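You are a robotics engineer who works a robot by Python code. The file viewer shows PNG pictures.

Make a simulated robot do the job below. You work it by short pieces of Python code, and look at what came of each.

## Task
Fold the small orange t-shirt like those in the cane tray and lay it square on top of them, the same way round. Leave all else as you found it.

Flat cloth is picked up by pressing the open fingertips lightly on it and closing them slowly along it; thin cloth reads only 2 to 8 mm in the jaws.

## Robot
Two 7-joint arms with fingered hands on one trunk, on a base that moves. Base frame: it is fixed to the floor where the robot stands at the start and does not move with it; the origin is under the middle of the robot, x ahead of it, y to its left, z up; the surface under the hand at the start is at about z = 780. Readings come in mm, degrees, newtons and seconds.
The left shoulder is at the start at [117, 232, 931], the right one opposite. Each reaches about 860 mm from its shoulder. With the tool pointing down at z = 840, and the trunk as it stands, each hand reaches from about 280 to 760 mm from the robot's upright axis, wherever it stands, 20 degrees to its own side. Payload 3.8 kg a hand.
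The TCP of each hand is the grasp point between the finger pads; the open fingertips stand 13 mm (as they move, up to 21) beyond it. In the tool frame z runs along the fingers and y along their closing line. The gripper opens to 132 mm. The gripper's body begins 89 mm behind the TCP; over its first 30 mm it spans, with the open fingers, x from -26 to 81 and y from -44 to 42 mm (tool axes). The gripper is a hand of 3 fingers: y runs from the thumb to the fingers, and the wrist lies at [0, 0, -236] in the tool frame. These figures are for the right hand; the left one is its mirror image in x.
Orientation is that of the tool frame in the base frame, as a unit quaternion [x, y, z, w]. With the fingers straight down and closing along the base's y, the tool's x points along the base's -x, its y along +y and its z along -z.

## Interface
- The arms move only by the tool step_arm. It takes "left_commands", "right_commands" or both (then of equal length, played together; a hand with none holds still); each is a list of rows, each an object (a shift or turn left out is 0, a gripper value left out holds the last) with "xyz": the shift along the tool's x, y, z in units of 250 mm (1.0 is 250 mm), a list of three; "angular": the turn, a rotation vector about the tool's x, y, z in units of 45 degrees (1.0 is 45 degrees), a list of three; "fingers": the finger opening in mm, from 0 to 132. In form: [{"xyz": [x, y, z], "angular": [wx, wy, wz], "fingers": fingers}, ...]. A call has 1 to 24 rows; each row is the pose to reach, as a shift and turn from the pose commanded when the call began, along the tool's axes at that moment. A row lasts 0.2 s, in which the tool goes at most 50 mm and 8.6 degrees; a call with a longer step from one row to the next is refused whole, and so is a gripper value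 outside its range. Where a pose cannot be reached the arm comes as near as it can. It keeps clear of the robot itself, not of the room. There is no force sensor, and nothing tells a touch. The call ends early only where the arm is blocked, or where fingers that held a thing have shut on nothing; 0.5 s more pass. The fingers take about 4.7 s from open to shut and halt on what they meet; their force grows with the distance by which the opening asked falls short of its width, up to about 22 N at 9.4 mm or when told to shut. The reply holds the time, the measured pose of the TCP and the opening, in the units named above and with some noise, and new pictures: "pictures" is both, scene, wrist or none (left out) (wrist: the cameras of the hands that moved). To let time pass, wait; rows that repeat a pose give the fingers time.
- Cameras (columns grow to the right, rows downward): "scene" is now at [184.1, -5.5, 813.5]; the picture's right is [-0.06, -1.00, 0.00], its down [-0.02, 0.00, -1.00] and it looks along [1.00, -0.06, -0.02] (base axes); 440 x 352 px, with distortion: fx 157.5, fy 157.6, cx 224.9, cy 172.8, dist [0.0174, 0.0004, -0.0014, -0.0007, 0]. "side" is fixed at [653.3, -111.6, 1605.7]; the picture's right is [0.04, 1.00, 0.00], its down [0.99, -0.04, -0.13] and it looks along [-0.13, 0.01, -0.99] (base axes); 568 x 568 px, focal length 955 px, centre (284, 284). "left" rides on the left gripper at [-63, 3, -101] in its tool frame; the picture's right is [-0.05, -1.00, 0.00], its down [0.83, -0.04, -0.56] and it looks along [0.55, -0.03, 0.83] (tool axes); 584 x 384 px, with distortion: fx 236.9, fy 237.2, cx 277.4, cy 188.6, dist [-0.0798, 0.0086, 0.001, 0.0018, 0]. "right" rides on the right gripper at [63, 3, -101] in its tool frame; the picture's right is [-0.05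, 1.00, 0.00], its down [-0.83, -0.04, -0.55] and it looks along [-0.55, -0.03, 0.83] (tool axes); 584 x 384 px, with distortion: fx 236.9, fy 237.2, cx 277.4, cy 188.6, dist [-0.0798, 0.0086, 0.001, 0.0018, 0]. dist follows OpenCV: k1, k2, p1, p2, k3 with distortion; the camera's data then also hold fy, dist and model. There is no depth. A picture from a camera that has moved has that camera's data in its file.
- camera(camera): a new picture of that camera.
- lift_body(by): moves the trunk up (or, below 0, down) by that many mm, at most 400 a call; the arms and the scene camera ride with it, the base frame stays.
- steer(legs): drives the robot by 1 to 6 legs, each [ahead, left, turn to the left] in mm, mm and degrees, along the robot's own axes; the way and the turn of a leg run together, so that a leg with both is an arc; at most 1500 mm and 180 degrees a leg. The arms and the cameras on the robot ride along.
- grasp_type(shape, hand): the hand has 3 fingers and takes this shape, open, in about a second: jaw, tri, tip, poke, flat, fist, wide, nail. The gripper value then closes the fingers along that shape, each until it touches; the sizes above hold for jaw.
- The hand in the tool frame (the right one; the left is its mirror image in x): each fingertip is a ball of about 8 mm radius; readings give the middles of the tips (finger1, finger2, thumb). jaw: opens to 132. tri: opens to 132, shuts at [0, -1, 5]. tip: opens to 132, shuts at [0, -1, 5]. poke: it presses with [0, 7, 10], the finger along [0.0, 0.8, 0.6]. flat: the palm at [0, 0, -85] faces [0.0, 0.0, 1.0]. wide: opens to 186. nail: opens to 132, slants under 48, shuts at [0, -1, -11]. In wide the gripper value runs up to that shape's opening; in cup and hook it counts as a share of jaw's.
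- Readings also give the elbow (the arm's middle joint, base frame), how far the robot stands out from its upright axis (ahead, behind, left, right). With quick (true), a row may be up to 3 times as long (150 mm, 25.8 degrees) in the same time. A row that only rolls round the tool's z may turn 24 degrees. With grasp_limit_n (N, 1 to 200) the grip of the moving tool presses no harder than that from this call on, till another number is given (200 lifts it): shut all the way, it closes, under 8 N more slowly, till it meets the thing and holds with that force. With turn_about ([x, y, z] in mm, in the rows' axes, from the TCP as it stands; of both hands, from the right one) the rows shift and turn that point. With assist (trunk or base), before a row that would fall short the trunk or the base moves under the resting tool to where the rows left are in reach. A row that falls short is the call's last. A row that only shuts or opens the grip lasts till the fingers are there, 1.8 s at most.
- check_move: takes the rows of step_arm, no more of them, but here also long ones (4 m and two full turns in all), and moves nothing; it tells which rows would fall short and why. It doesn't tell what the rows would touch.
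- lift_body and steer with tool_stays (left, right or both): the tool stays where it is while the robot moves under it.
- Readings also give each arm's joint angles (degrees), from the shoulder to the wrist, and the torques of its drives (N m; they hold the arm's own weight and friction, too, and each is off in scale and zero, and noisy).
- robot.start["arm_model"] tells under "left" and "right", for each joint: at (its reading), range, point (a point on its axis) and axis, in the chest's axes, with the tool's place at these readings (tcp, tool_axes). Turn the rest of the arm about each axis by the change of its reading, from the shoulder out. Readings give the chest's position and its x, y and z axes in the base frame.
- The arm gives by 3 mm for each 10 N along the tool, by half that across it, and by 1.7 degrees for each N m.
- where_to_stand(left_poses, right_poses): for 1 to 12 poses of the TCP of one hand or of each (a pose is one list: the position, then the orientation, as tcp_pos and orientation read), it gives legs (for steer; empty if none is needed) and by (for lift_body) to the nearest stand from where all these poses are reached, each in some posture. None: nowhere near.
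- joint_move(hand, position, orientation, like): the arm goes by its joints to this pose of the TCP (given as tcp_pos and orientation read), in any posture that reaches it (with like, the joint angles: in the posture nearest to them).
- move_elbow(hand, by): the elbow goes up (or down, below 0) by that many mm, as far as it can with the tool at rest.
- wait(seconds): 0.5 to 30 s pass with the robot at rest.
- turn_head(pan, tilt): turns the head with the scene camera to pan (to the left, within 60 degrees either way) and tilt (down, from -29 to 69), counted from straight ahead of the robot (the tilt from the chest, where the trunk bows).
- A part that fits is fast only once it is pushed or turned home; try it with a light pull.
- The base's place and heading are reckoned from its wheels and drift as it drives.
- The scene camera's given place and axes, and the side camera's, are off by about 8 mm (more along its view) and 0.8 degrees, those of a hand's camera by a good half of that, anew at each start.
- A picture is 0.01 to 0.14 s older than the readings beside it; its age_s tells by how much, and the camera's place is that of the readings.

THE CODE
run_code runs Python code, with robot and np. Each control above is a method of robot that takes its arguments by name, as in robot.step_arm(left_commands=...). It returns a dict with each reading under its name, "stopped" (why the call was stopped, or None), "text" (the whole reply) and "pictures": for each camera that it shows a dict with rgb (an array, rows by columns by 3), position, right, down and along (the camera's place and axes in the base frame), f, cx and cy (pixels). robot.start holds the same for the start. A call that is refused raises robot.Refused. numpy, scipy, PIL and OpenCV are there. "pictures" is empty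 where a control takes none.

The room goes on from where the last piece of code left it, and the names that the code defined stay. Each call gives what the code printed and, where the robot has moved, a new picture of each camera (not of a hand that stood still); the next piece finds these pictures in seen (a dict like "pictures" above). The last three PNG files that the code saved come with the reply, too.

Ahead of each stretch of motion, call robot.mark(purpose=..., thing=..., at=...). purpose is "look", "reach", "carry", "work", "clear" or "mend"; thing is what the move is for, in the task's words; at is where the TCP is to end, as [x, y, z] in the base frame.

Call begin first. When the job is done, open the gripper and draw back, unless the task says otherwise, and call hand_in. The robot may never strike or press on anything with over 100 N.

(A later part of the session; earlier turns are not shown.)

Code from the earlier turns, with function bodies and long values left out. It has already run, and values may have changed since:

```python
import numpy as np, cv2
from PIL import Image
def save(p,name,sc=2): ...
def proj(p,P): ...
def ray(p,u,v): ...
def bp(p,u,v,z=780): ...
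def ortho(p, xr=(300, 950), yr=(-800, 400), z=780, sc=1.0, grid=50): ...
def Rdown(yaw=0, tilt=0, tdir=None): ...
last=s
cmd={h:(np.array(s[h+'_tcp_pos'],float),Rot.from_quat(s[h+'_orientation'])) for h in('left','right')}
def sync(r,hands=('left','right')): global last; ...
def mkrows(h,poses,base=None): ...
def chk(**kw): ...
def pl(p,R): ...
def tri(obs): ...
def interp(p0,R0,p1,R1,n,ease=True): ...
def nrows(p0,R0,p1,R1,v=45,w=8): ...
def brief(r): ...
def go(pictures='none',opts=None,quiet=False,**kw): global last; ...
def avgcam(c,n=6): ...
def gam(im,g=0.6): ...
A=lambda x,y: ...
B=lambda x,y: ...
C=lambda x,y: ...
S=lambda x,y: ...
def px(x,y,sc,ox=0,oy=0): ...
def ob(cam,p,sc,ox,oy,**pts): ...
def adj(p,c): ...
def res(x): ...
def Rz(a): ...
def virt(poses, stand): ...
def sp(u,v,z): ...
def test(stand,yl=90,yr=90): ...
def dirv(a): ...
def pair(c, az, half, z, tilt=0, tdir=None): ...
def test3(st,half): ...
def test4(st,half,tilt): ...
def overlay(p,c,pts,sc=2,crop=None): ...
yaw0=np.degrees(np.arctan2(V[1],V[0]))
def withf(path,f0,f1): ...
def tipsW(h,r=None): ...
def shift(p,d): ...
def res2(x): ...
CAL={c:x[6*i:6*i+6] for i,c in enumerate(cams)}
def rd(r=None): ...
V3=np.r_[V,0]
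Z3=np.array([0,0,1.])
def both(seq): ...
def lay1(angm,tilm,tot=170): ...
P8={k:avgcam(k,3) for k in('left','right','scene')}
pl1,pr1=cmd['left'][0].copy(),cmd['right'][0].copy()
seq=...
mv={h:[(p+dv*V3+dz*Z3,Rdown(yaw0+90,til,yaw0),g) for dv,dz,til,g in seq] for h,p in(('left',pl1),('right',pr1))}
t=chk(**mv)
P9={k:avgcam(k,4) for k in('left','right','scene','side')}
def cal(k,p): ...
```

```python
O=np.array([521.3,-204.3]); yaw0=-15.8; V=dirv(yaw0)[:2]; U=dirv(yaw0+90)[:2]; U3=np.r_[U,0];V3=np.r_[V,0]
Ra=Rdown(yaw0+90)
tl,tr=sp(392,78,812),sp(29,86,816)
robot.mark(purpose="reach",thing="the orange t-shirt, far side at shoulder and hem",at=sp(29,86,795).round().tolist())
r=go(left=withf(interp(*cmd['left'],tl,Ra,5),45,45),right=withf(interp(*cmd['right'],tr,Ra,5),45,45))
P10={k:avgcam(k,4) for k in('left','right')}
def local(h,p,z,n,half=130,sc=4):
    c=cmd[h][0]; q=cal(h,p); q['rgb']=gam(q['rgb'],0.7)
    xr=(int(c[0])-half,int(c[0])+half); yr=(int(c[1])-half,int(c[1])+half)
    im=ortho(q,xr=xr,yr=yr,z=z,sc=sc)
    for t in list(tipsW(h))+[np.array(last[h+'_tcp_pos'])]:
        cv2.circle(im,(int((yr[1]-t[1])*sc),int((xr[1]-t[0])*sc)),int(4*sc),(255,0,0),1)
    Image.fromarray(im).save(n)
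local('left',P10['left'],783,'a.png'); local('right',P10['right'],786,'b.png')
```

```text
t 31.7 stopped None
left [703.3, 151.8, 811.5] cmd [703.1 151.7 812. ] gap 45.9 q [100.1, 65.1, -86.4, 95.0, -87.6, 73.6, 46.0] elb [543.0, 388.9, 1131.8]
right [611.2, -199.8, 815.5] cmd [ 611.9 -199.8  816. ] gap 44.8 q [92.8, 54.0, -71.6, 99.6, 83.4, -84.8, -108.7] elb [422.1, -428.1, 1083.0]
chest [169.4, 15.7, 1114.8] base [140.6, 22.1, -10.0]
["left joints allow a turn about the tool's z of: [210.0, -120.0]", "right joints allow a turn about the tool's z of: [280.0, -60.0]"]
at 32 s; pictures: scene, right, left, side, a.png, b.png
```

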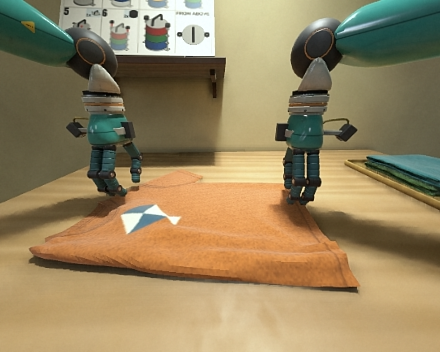

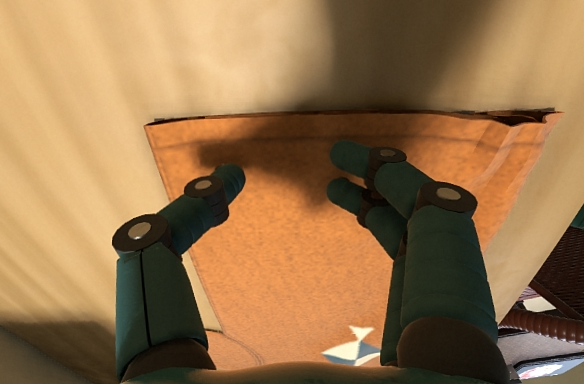

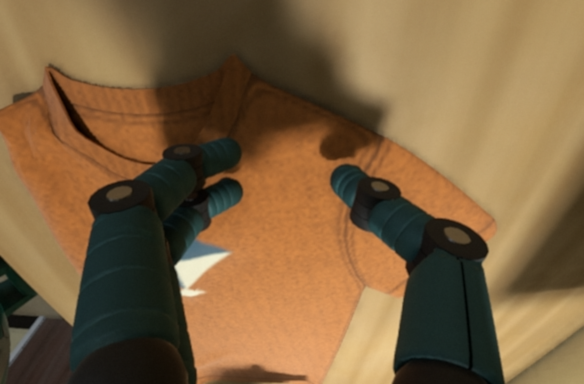

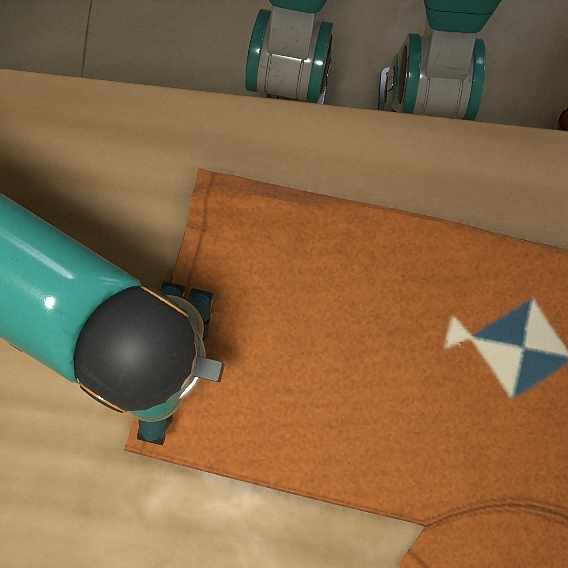

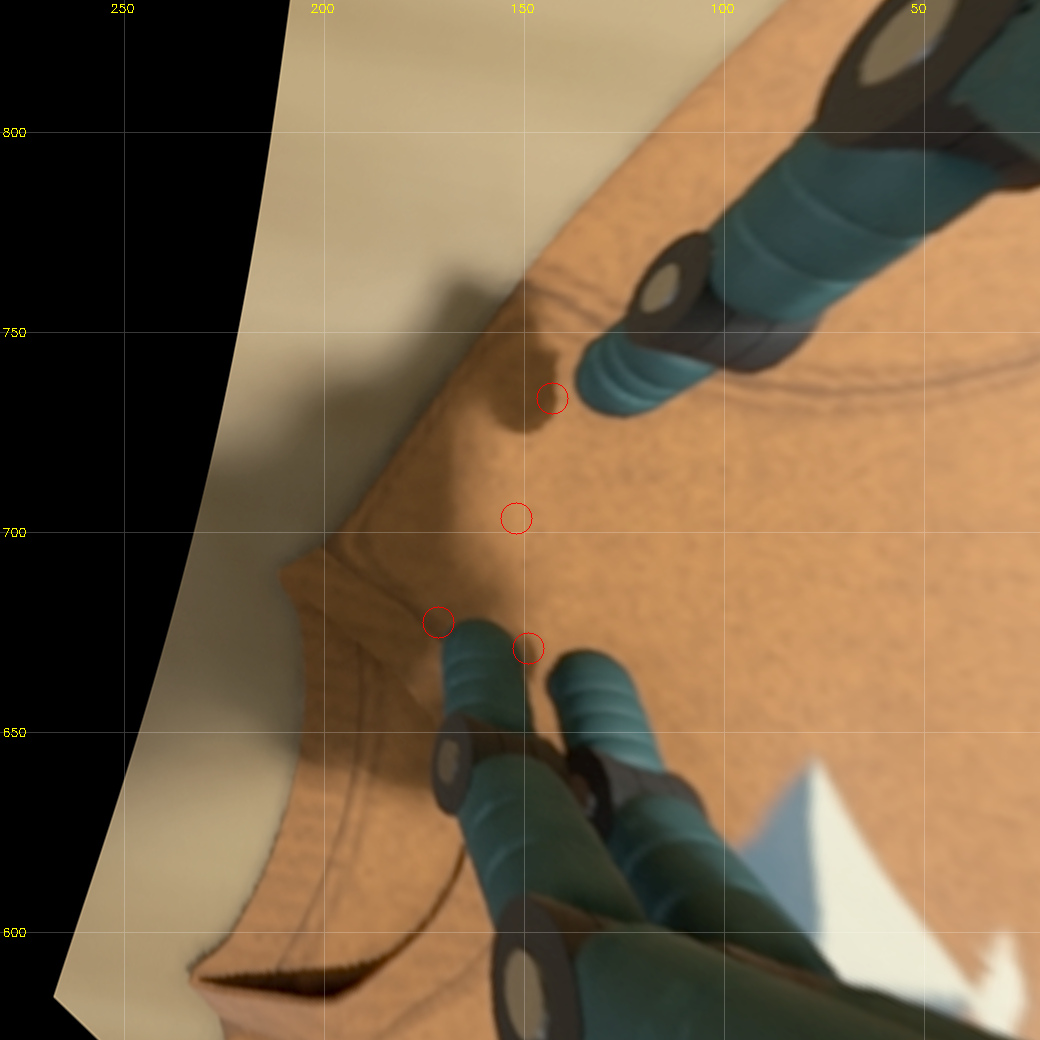

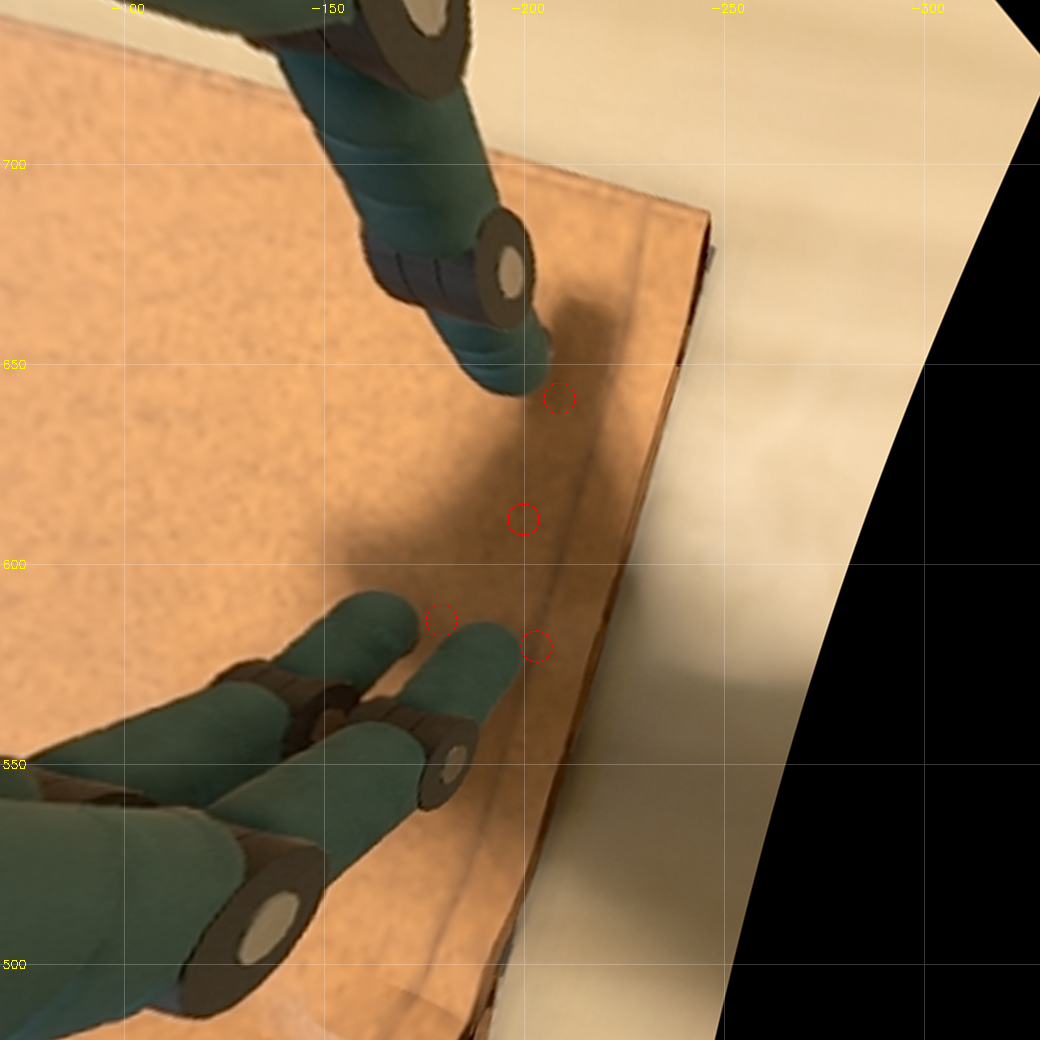

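```python
tl,tr=sp(390,79,790),sp(29,89,794.8)
r=go(left=interp(*cmd['left'],tl,Ra,4),right=interp(*cmd['right'],tr,Ra,4),quiet=True); rd()
dzl=r['left_tcp_pos'][2]-tl[2]; dzr=r['right_tcp_pos'][2]-tr[2]
if 1.0<dzl<3.5 and 1.0<dzr<3.5:
    gs=list(np.linspace(41,0,12))+[0,0]
    r=go(left=[(tl,Ra,g) for g in gs],right=[(tr,Ra,g) for g in gs],quiet=True); rd()
    P11={k:avgcam(k,4) for k in('left','right')}
    save(gam(P11['right']['rgb'][105:235,190:390],0.55),'a.png',6)
    save(gam(P11['left']['rgb'][60:250,170:400],0.55),'b.png',5)
```

```text
left dz 1.4 z 791.4 gap 46.2 tips [[-12.2, 29.5, 4.7], [11.6, 30.5, 4.2], [0.5, -31.5, 3.3]] tq [10.43, 3.39, 6.61, 0.14, -0.1, -0.18, -0.01]
right dz 2.6 z 797.4 gap 45.1 tips [[11.7, 29.8, 5.0], [-12.8, 29.9, 5.2], [-0.4, -30.2, 3.9]] tq [13.25, 3.82, 4.83, 0.21, -0.06, 0.23, -0.03]
left dz 0.9 z 790.9 gap 4.8 tips [[-11.3, 8.4, 4.2], [11.0, 8.3, 4.2], [-0.2, -5.9, 1.5]] tq [10.71, 4.4, 6.65, 0.17, -0.19, 0.04, 0.05]
right dz 1.0 z 795.8 gap 7.6 tips [[12.1, 7.7, 2.5], [-11.6, 8.1, 3.2], [0.1, -7.3, 1.9]] tq [14.67, 4.91, 5.35, 0.49, -0.07, -0.06, 0.0]
at 37 s; pictures: scene, right, left, side, a.png, b.png
```

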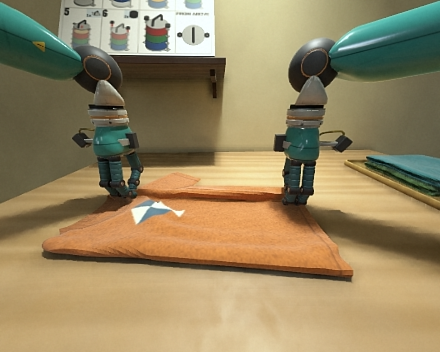

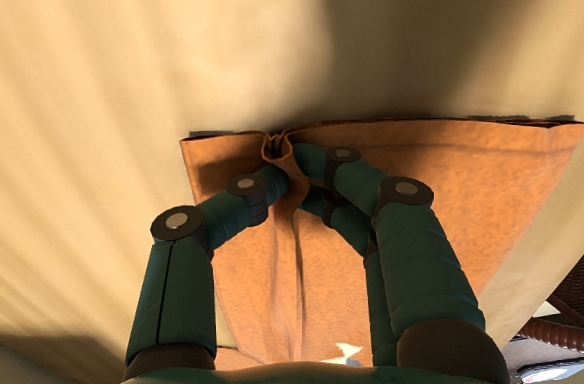

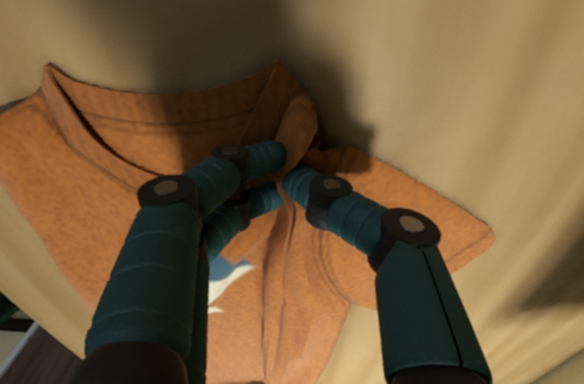

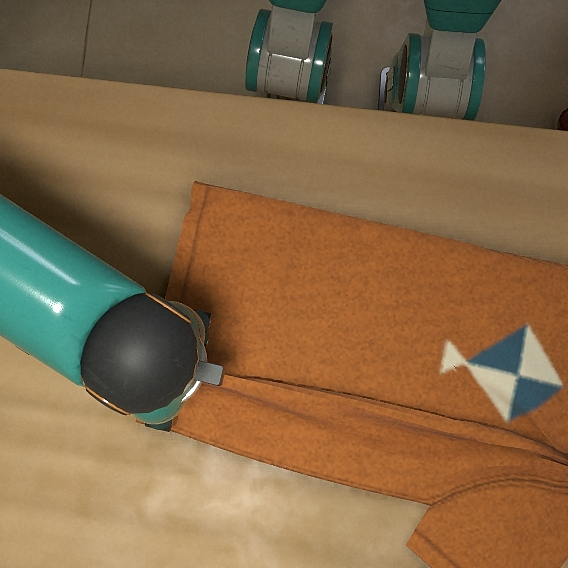

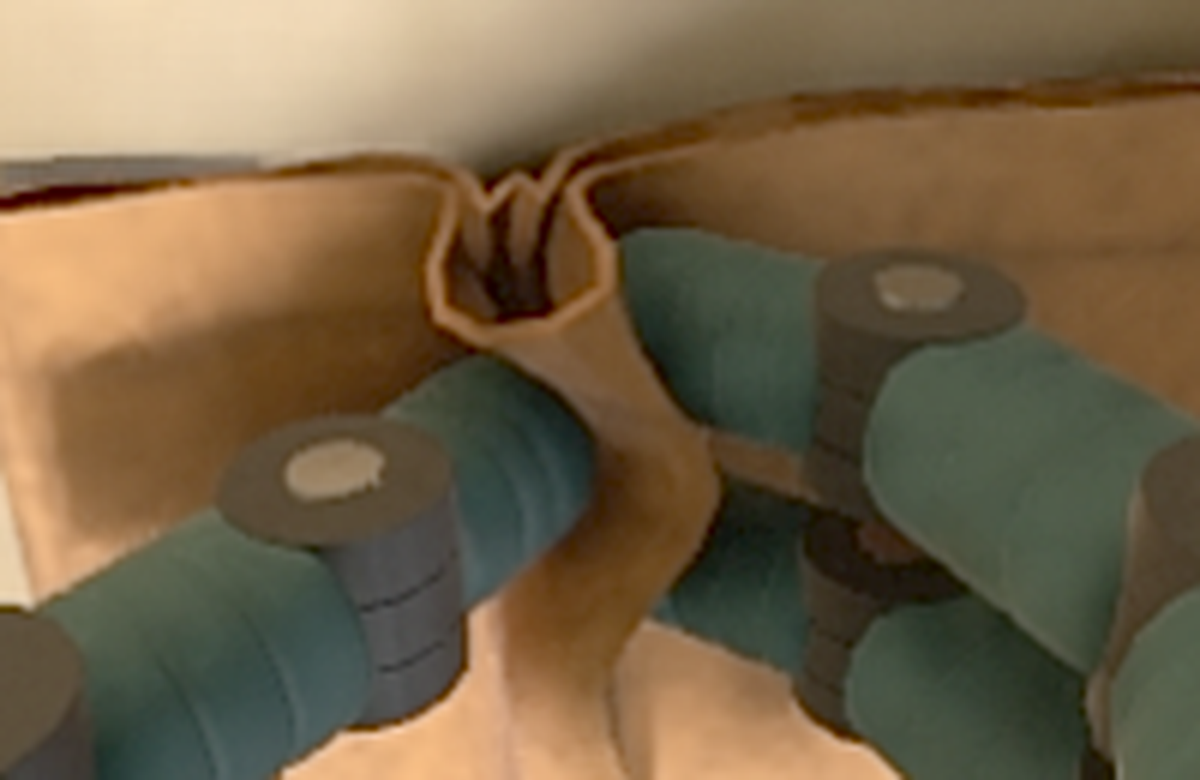

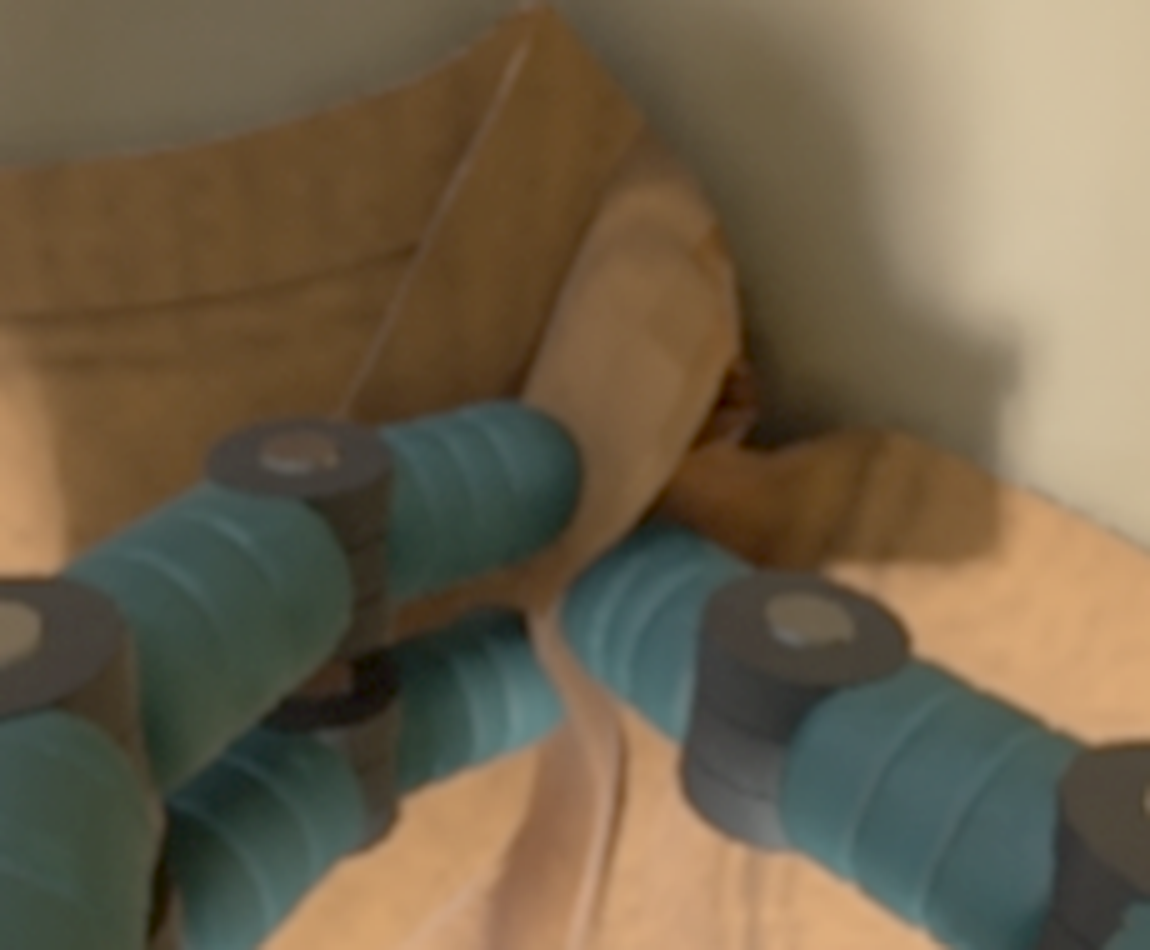

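```python
tl0,tr0=tl.copy(),tr.copy()
def both2(seq):
    # (v, dz, tilt of the fingers toward the robot, spread)
    o={}
    for h,p0,sg in(('left',tl0,1),('right',tr0,-1)):
        o[h]=[(p0+(v-83)*V3+dz*Z3+sg*sx/2*U3,Rdown(yaw0+90,til,yaw0+180)) for v,dz,til,sx in seq]
    return o
up=[(82,5,0,0),(78,16,1,0),(71,34,2,1),(59,57,4,2),(43,82,6,2),(23,106,8,3),(0,126,10,3),(-24,142,12,3),(-48,153,14,3),(-68,158,15,3),(-82,160,15,3),(-88,160,15,3)]
down=[(-80,152,16,3),(-62,137,18,3),(-42,118,21,3),(-22,99,24,3),(-3,80,27,3),(14,63,29,3),(29,48,30,3),(42,35,30,3),(53,23,30,3),(60,15,30,3),(63,12,30,3)]
t=chk(**both2(up+down)); print(t)
t=chk(**both2(up))
if 'every row' in t:
    robot.mark(purpose="work",thing="the orange t-shirt, fold the far side under",at=(tr0-22*V3+12*Z3).round().tolist())
    r=go(**both2(up)); rd()
    P12={k:avgcam(k,4) for k in('left','right')}
    save(gam(P12['right']['rgb'][40:340,130:450],0.55),'a.png',4)
    save(gam(P12['left']['rgb'][40:340,130:450],0.55),'b.png',4)
```

```text
every row is in reach
left fingertips at the last pose, as now bent (base frame): [[679.0, 170.0, 802.0], [673.0, 147.0, 802.0], [689.0, 155.0, 797.0]]
right fingertips at the last pose, as now bent (base frame): [[583.0, -206.0, 808.0], [589.0, -183.0, 808.0], [599.0, -198.0, 801.0]]
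t 39.7 stopped None
left [539.3, 197.4, 950.1] cmd [539.4 197.5 950. ] gap 3.6 q [112.1, 83.8, -81.4, 122.5, -64.7, 91.8, 56.7] elb [483.1, 455.1, 1205.0]
right [449.3, -155.2, 954.5] cmd [ 449.9 -155.5  954.8] gap 5.3 q [101.7, 62.0, -61.1, 123.9, 113.4, -96.0, -87.5] elb [405.0, -448.9, 1145.9]
chest [169.5, 15.6, 1114.8] base [140.6, 22.1, -10.0]
["left joints allow a turn about the tool's z of: [230.0, -120.0]", "right joints allow a turn about the tool's z of: [300.0, -90.0]"]
left dz 0.1 z 950.1 gap 3.6 tips [[-11.4, 6.7, 4.3], [11.4, 7.4, 4.2], [-0.2, -5.9, 1.5]] tq [8.05, 2.08, 7.29, -0.96, 0.01, 0.53, -0.01]
right dz -0.3 z 954.5 gap 5.3 tips [[12.4, 7.2, 4.4], [-12.3, 8.0, 3.4], [0.1, -7.3, 1.9]] tq [12.7, 4.3, 5.4, -0.75, 0.17, -0.07, -0.05]
at 40 s; pictures: scene, right, left, side, a.png, b.png
```

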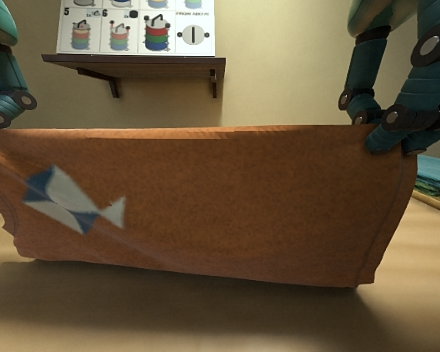

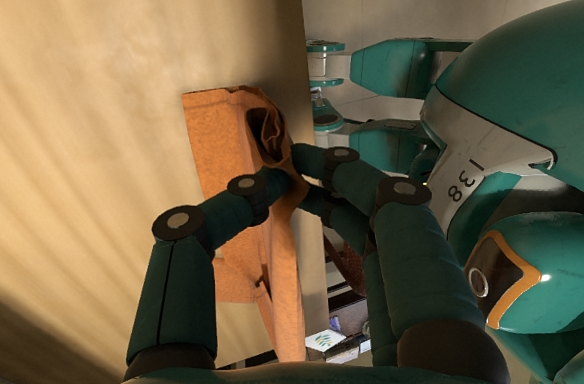

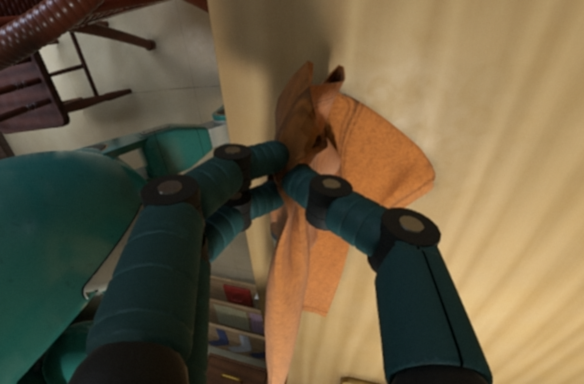

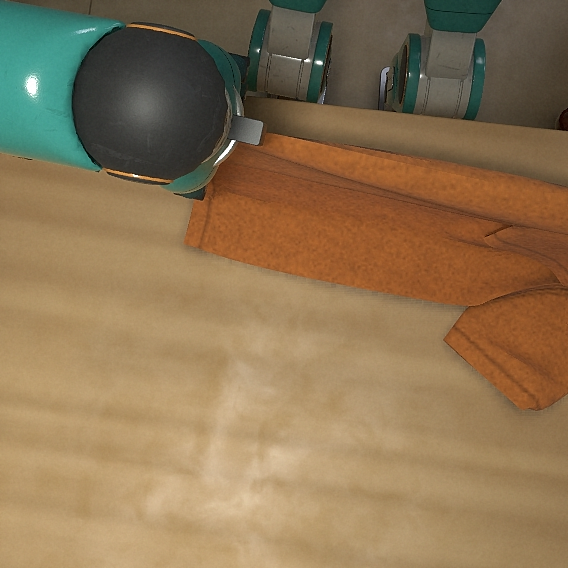

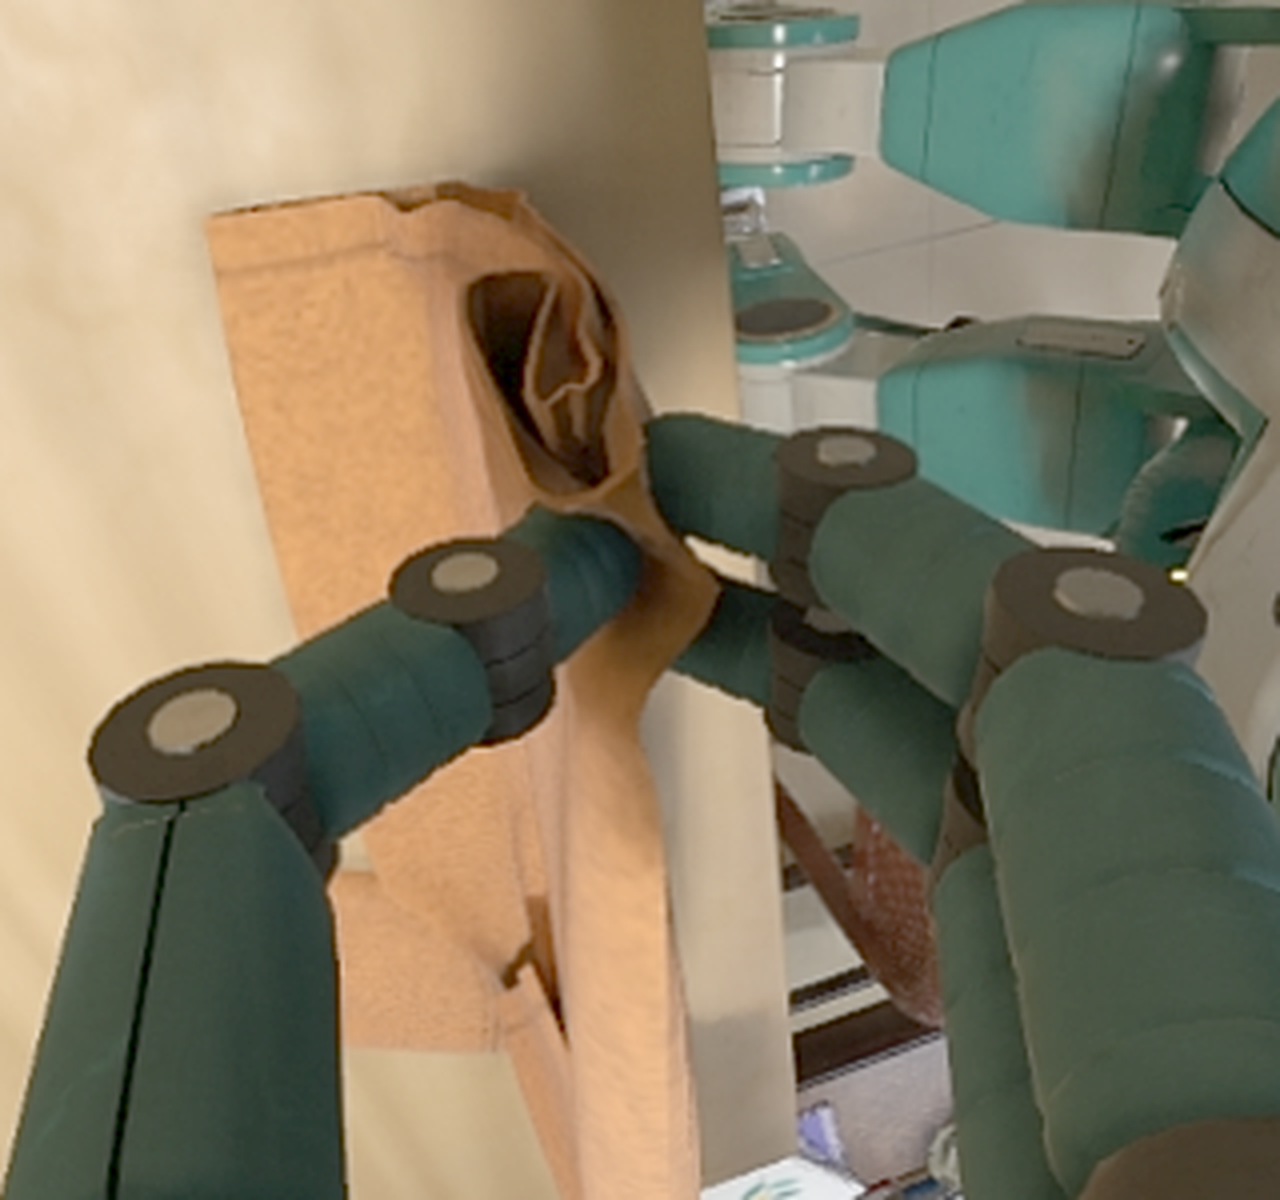

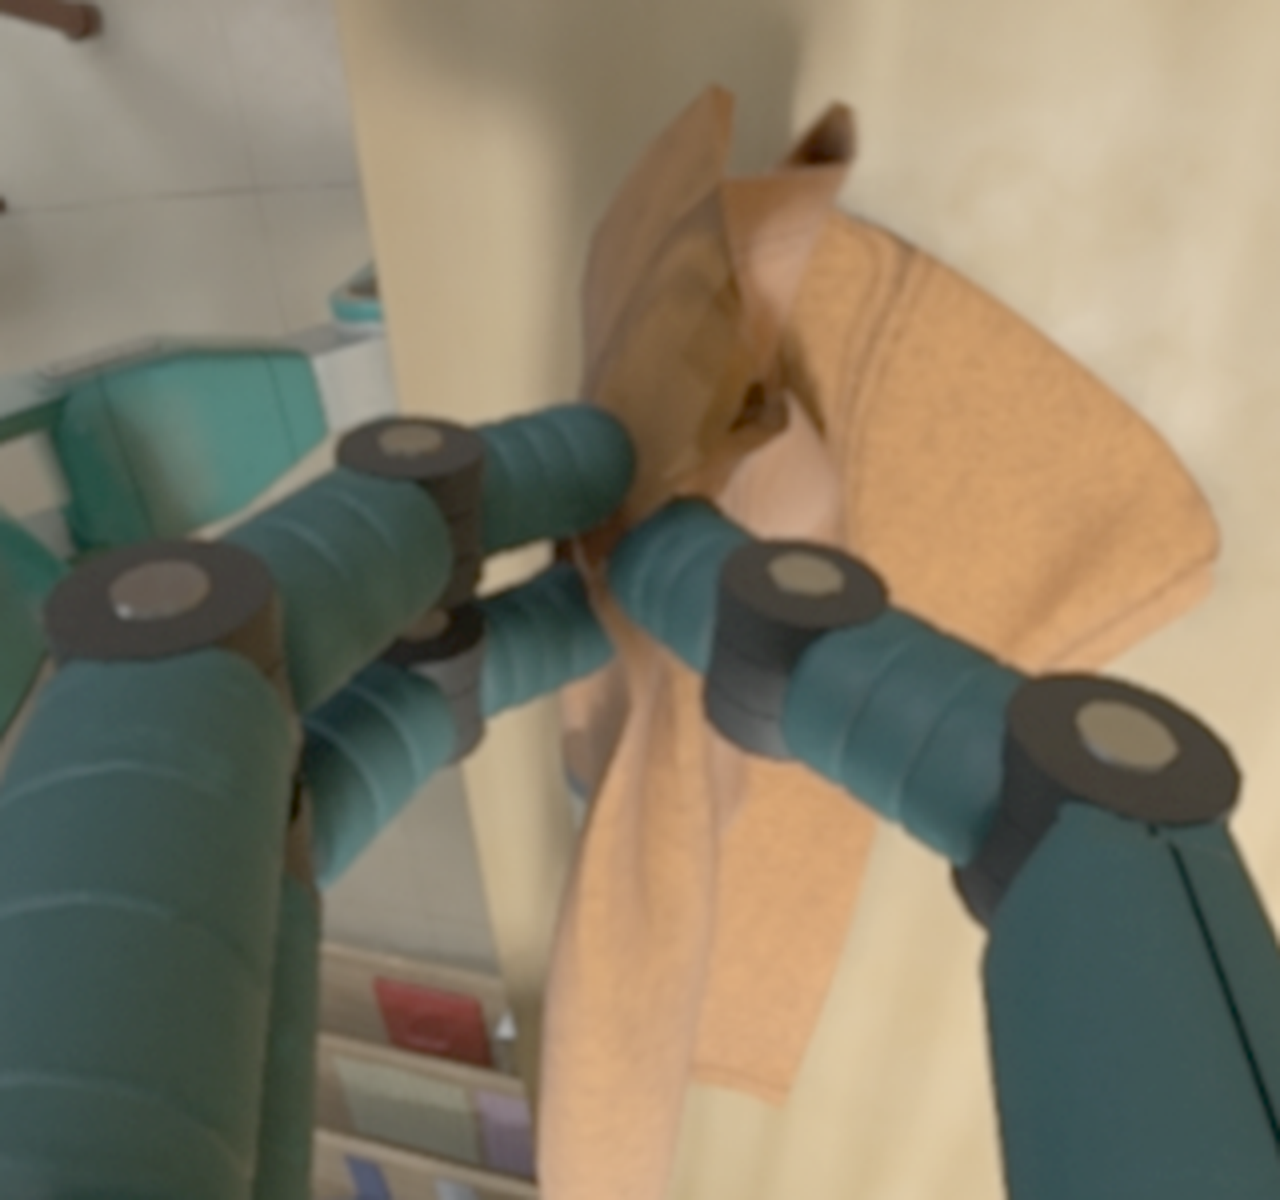

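```python
P12['side']=avgcam('side',4); P12['scene']=avgcam('scene',4)
save(gam(P12['side']['rgb'][110:430,170:568],0.7),'a.png',3)
save(gam(P12['scene']['rgb'][100:320,0:440],0.6),'b.png',3)
def uv(X): X=np.asarray(X); return np.array([(X[:2]-O)@U,(X[:2]-O)@V]).round(1)
ps=cal('side',P12['side'])
for n,(a,b) in dict(hem=(185,245),pit=(470,305),sl2=(444,339),sl1=(533,410)).items(): print(n,uv(bp(ps,a,b,785)))
print(uv(cmd['left'][0]),uv(cmd['right'][0]))
```

```text
hem [  5.3 -17.6]
pit [258.6 -25.6]
sl2 [243.2   8.7]
sl1 [330.2  49.8]
[391.5 -92. ] [ 27.5 -82. ]
at 40 s; pictures: a.png, b.png
```

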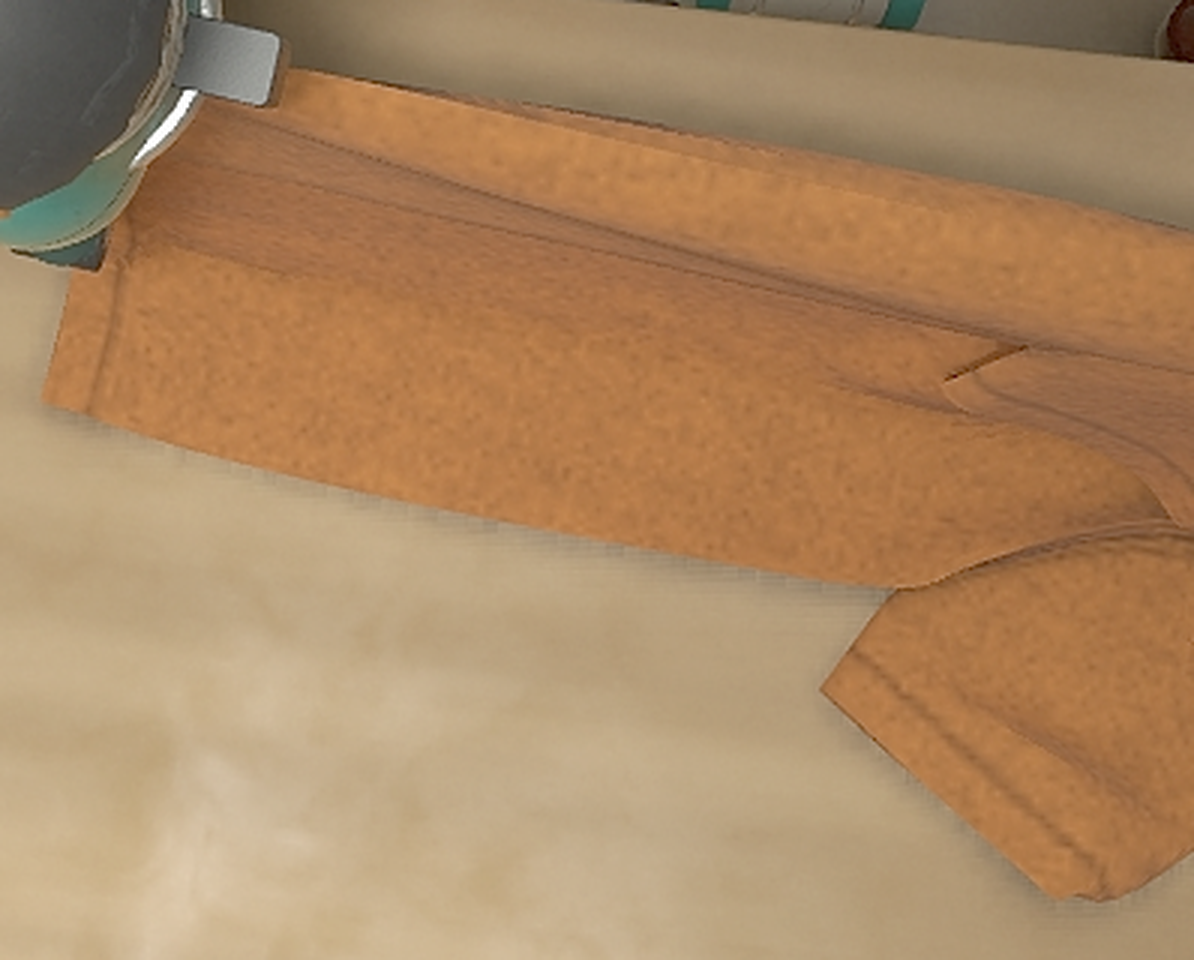

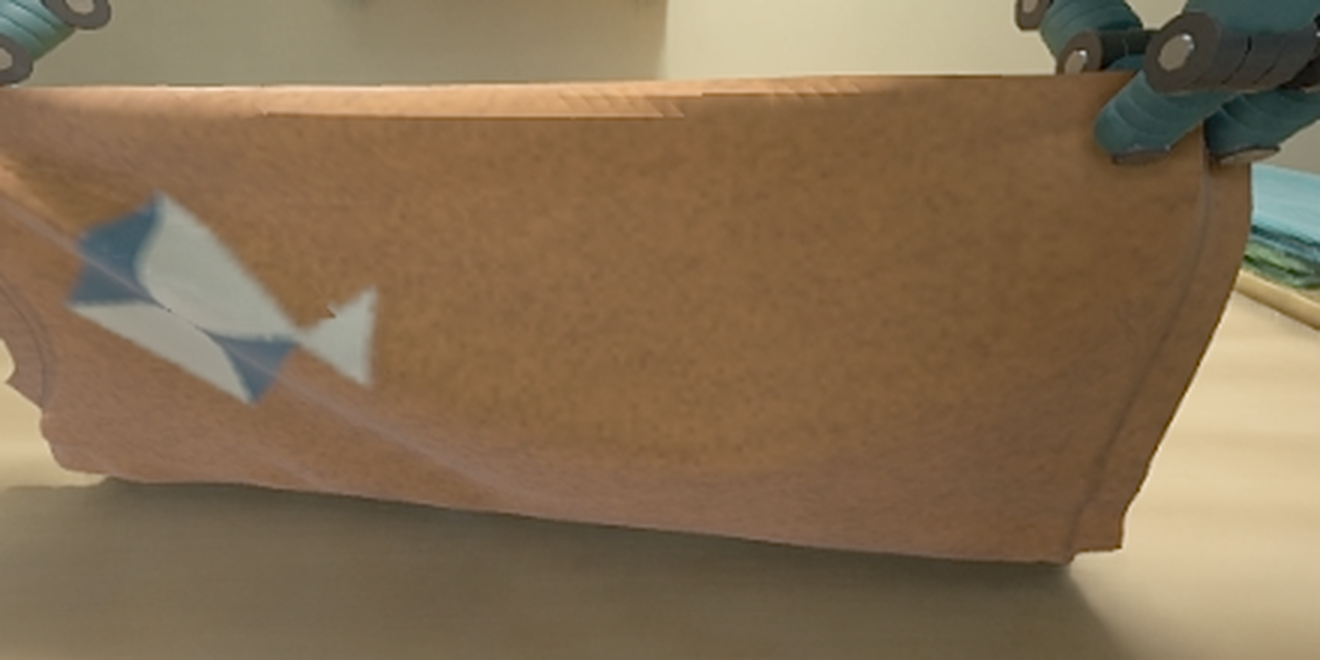

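```python
pl_=cal('left',P12['left']); pr_=cal('right',P12['right'])
for z in(788,800,815): print(z,uv(bp(pl_,130+790/4,40+395/4,z)),uv(bp(ps,567,284,z)),uv(bp(pl_,130+835/4,40+480/4,z)))
X,e=tri([(ps,170+945/3,110+380/3),(pr_,130+505/4,40+990/4)]); print('far sl2',X,uv(X),e)
p=avgcam('left',10)
im=p['rgb'][100:200,285:375].astype(float); im=(im-im.min())/(im.max()-im.min())
save((255*im**0.8).astype(np.uint8),'a.png',11)
p=avgcam('right',10)
save(gam(p['rgb'][240:375,215:320],0.9),'b.png',8)
```

```text
788 [356.6 -77.8] [335.9 -63.1] [332.8 -60.6]
800 [360.9 -77.5] [332.8 -60.7] [338.2 -61.1]
815 [366.4 -77.2] [328.9 -57.7] [345.  -61.8]
far sl2 [526.  49. 866.] [245.  -64.4] [[-2.3, 5.1], [3.3, 0.2]]
at 40 s; pictures: a.png, b.png
```

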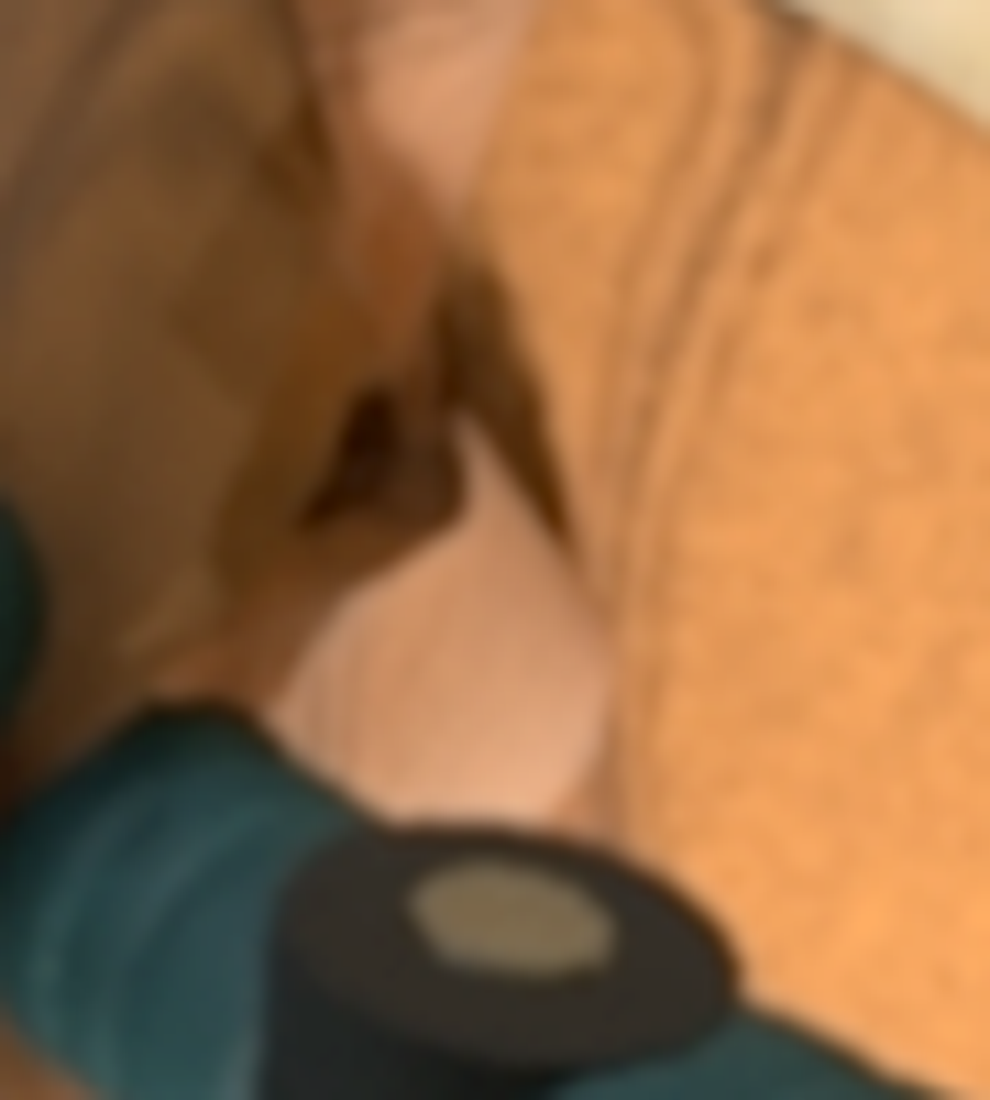

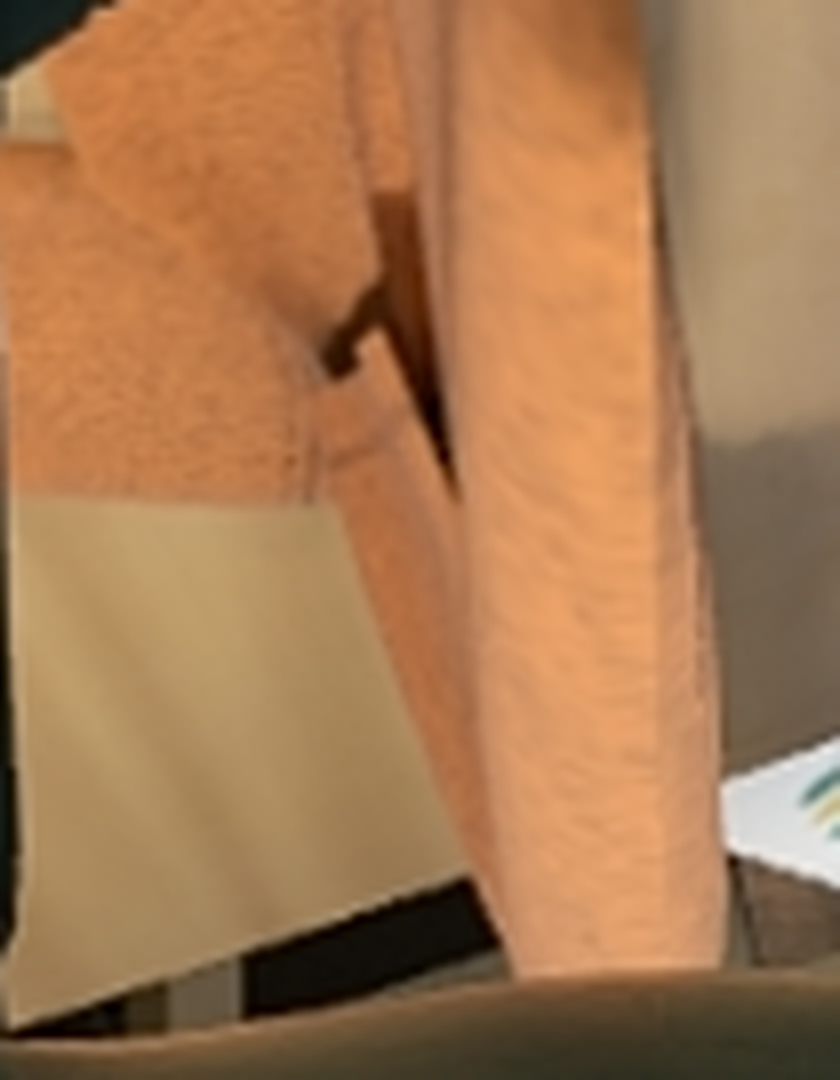

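```python
down=[(-85,157,15,3),(-76,150,16,3),(-61,137,18,3),(-42,118,21,3),(-22,99,24,3),(-3,80,27,3),(13,64,29,3),(27,50,30,3),(40,38,30,3),(50,27,30,3),(57,19,30,3),(60,15,30,3)]
r=go(**both2(down)); rd()
P13={k:avgcam(k,4) for k in('left','right','side')}
save(gam(P13['right']['rgb'][40:340,190:560],0.55),'a.png',3)
save(gam(P13['left']['rgb'][20:340,30:400],0.55),'b.png',3)
p=cal('side',P13['side']); Image.fromarray(ortho(p,xr=(380,780),yr=(-300,200),z=790,sc=2.2)).save('c.png')
```

```text
t 43.2 stopped None
left [681.2, 157.0, 804.7] cmd [681.8 157.2 805. ] gap 3.6 q [99.4, 47.9, -88.1, 61.4, -69.2, 98.9, 27.6] elb [572.0, 303.9, 1096.0]
right [591.6, -195.4, 809.6] cmd [ 592.3 -195.8  809.8] gap 5.0 q [92.2, 42.4, -70.3, 69.3, 104.5, -101.4, -127.2] elb [451.0, -376.9, 1057.0]
chest [169.0, 16.0, 1115.9] base [140.6, 22.1, -10.0]
["left joints allow a turn about the tool's z of: [200.0, -150.0]", "right joints allow a turn about the tool's z of: [310.0, -40.0]"]
left dz -0.3 z 804.7 gap 3.6 tips [[-11.4, 6.7, 4.3], [11.4, 7.4, 4.2], [-0.2, -5.9, 1.5]] tq [13.22, 5.42, 6.63, -0.35, -0.14, 0.49, 0.04]
right dz -0.2 z 809.6 gap 5.0 tips [[12.4, 7.2, 4.4], [-12.3, 8.0, 3.4], [0.1, -7.3, 1.9]] tq [17.1, 5.18, 5.36, 0.78, 0.18, -0.28, 0.03]
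at 45 s; pictures: scene, right, left, side, a.png, b.png, c.png
```

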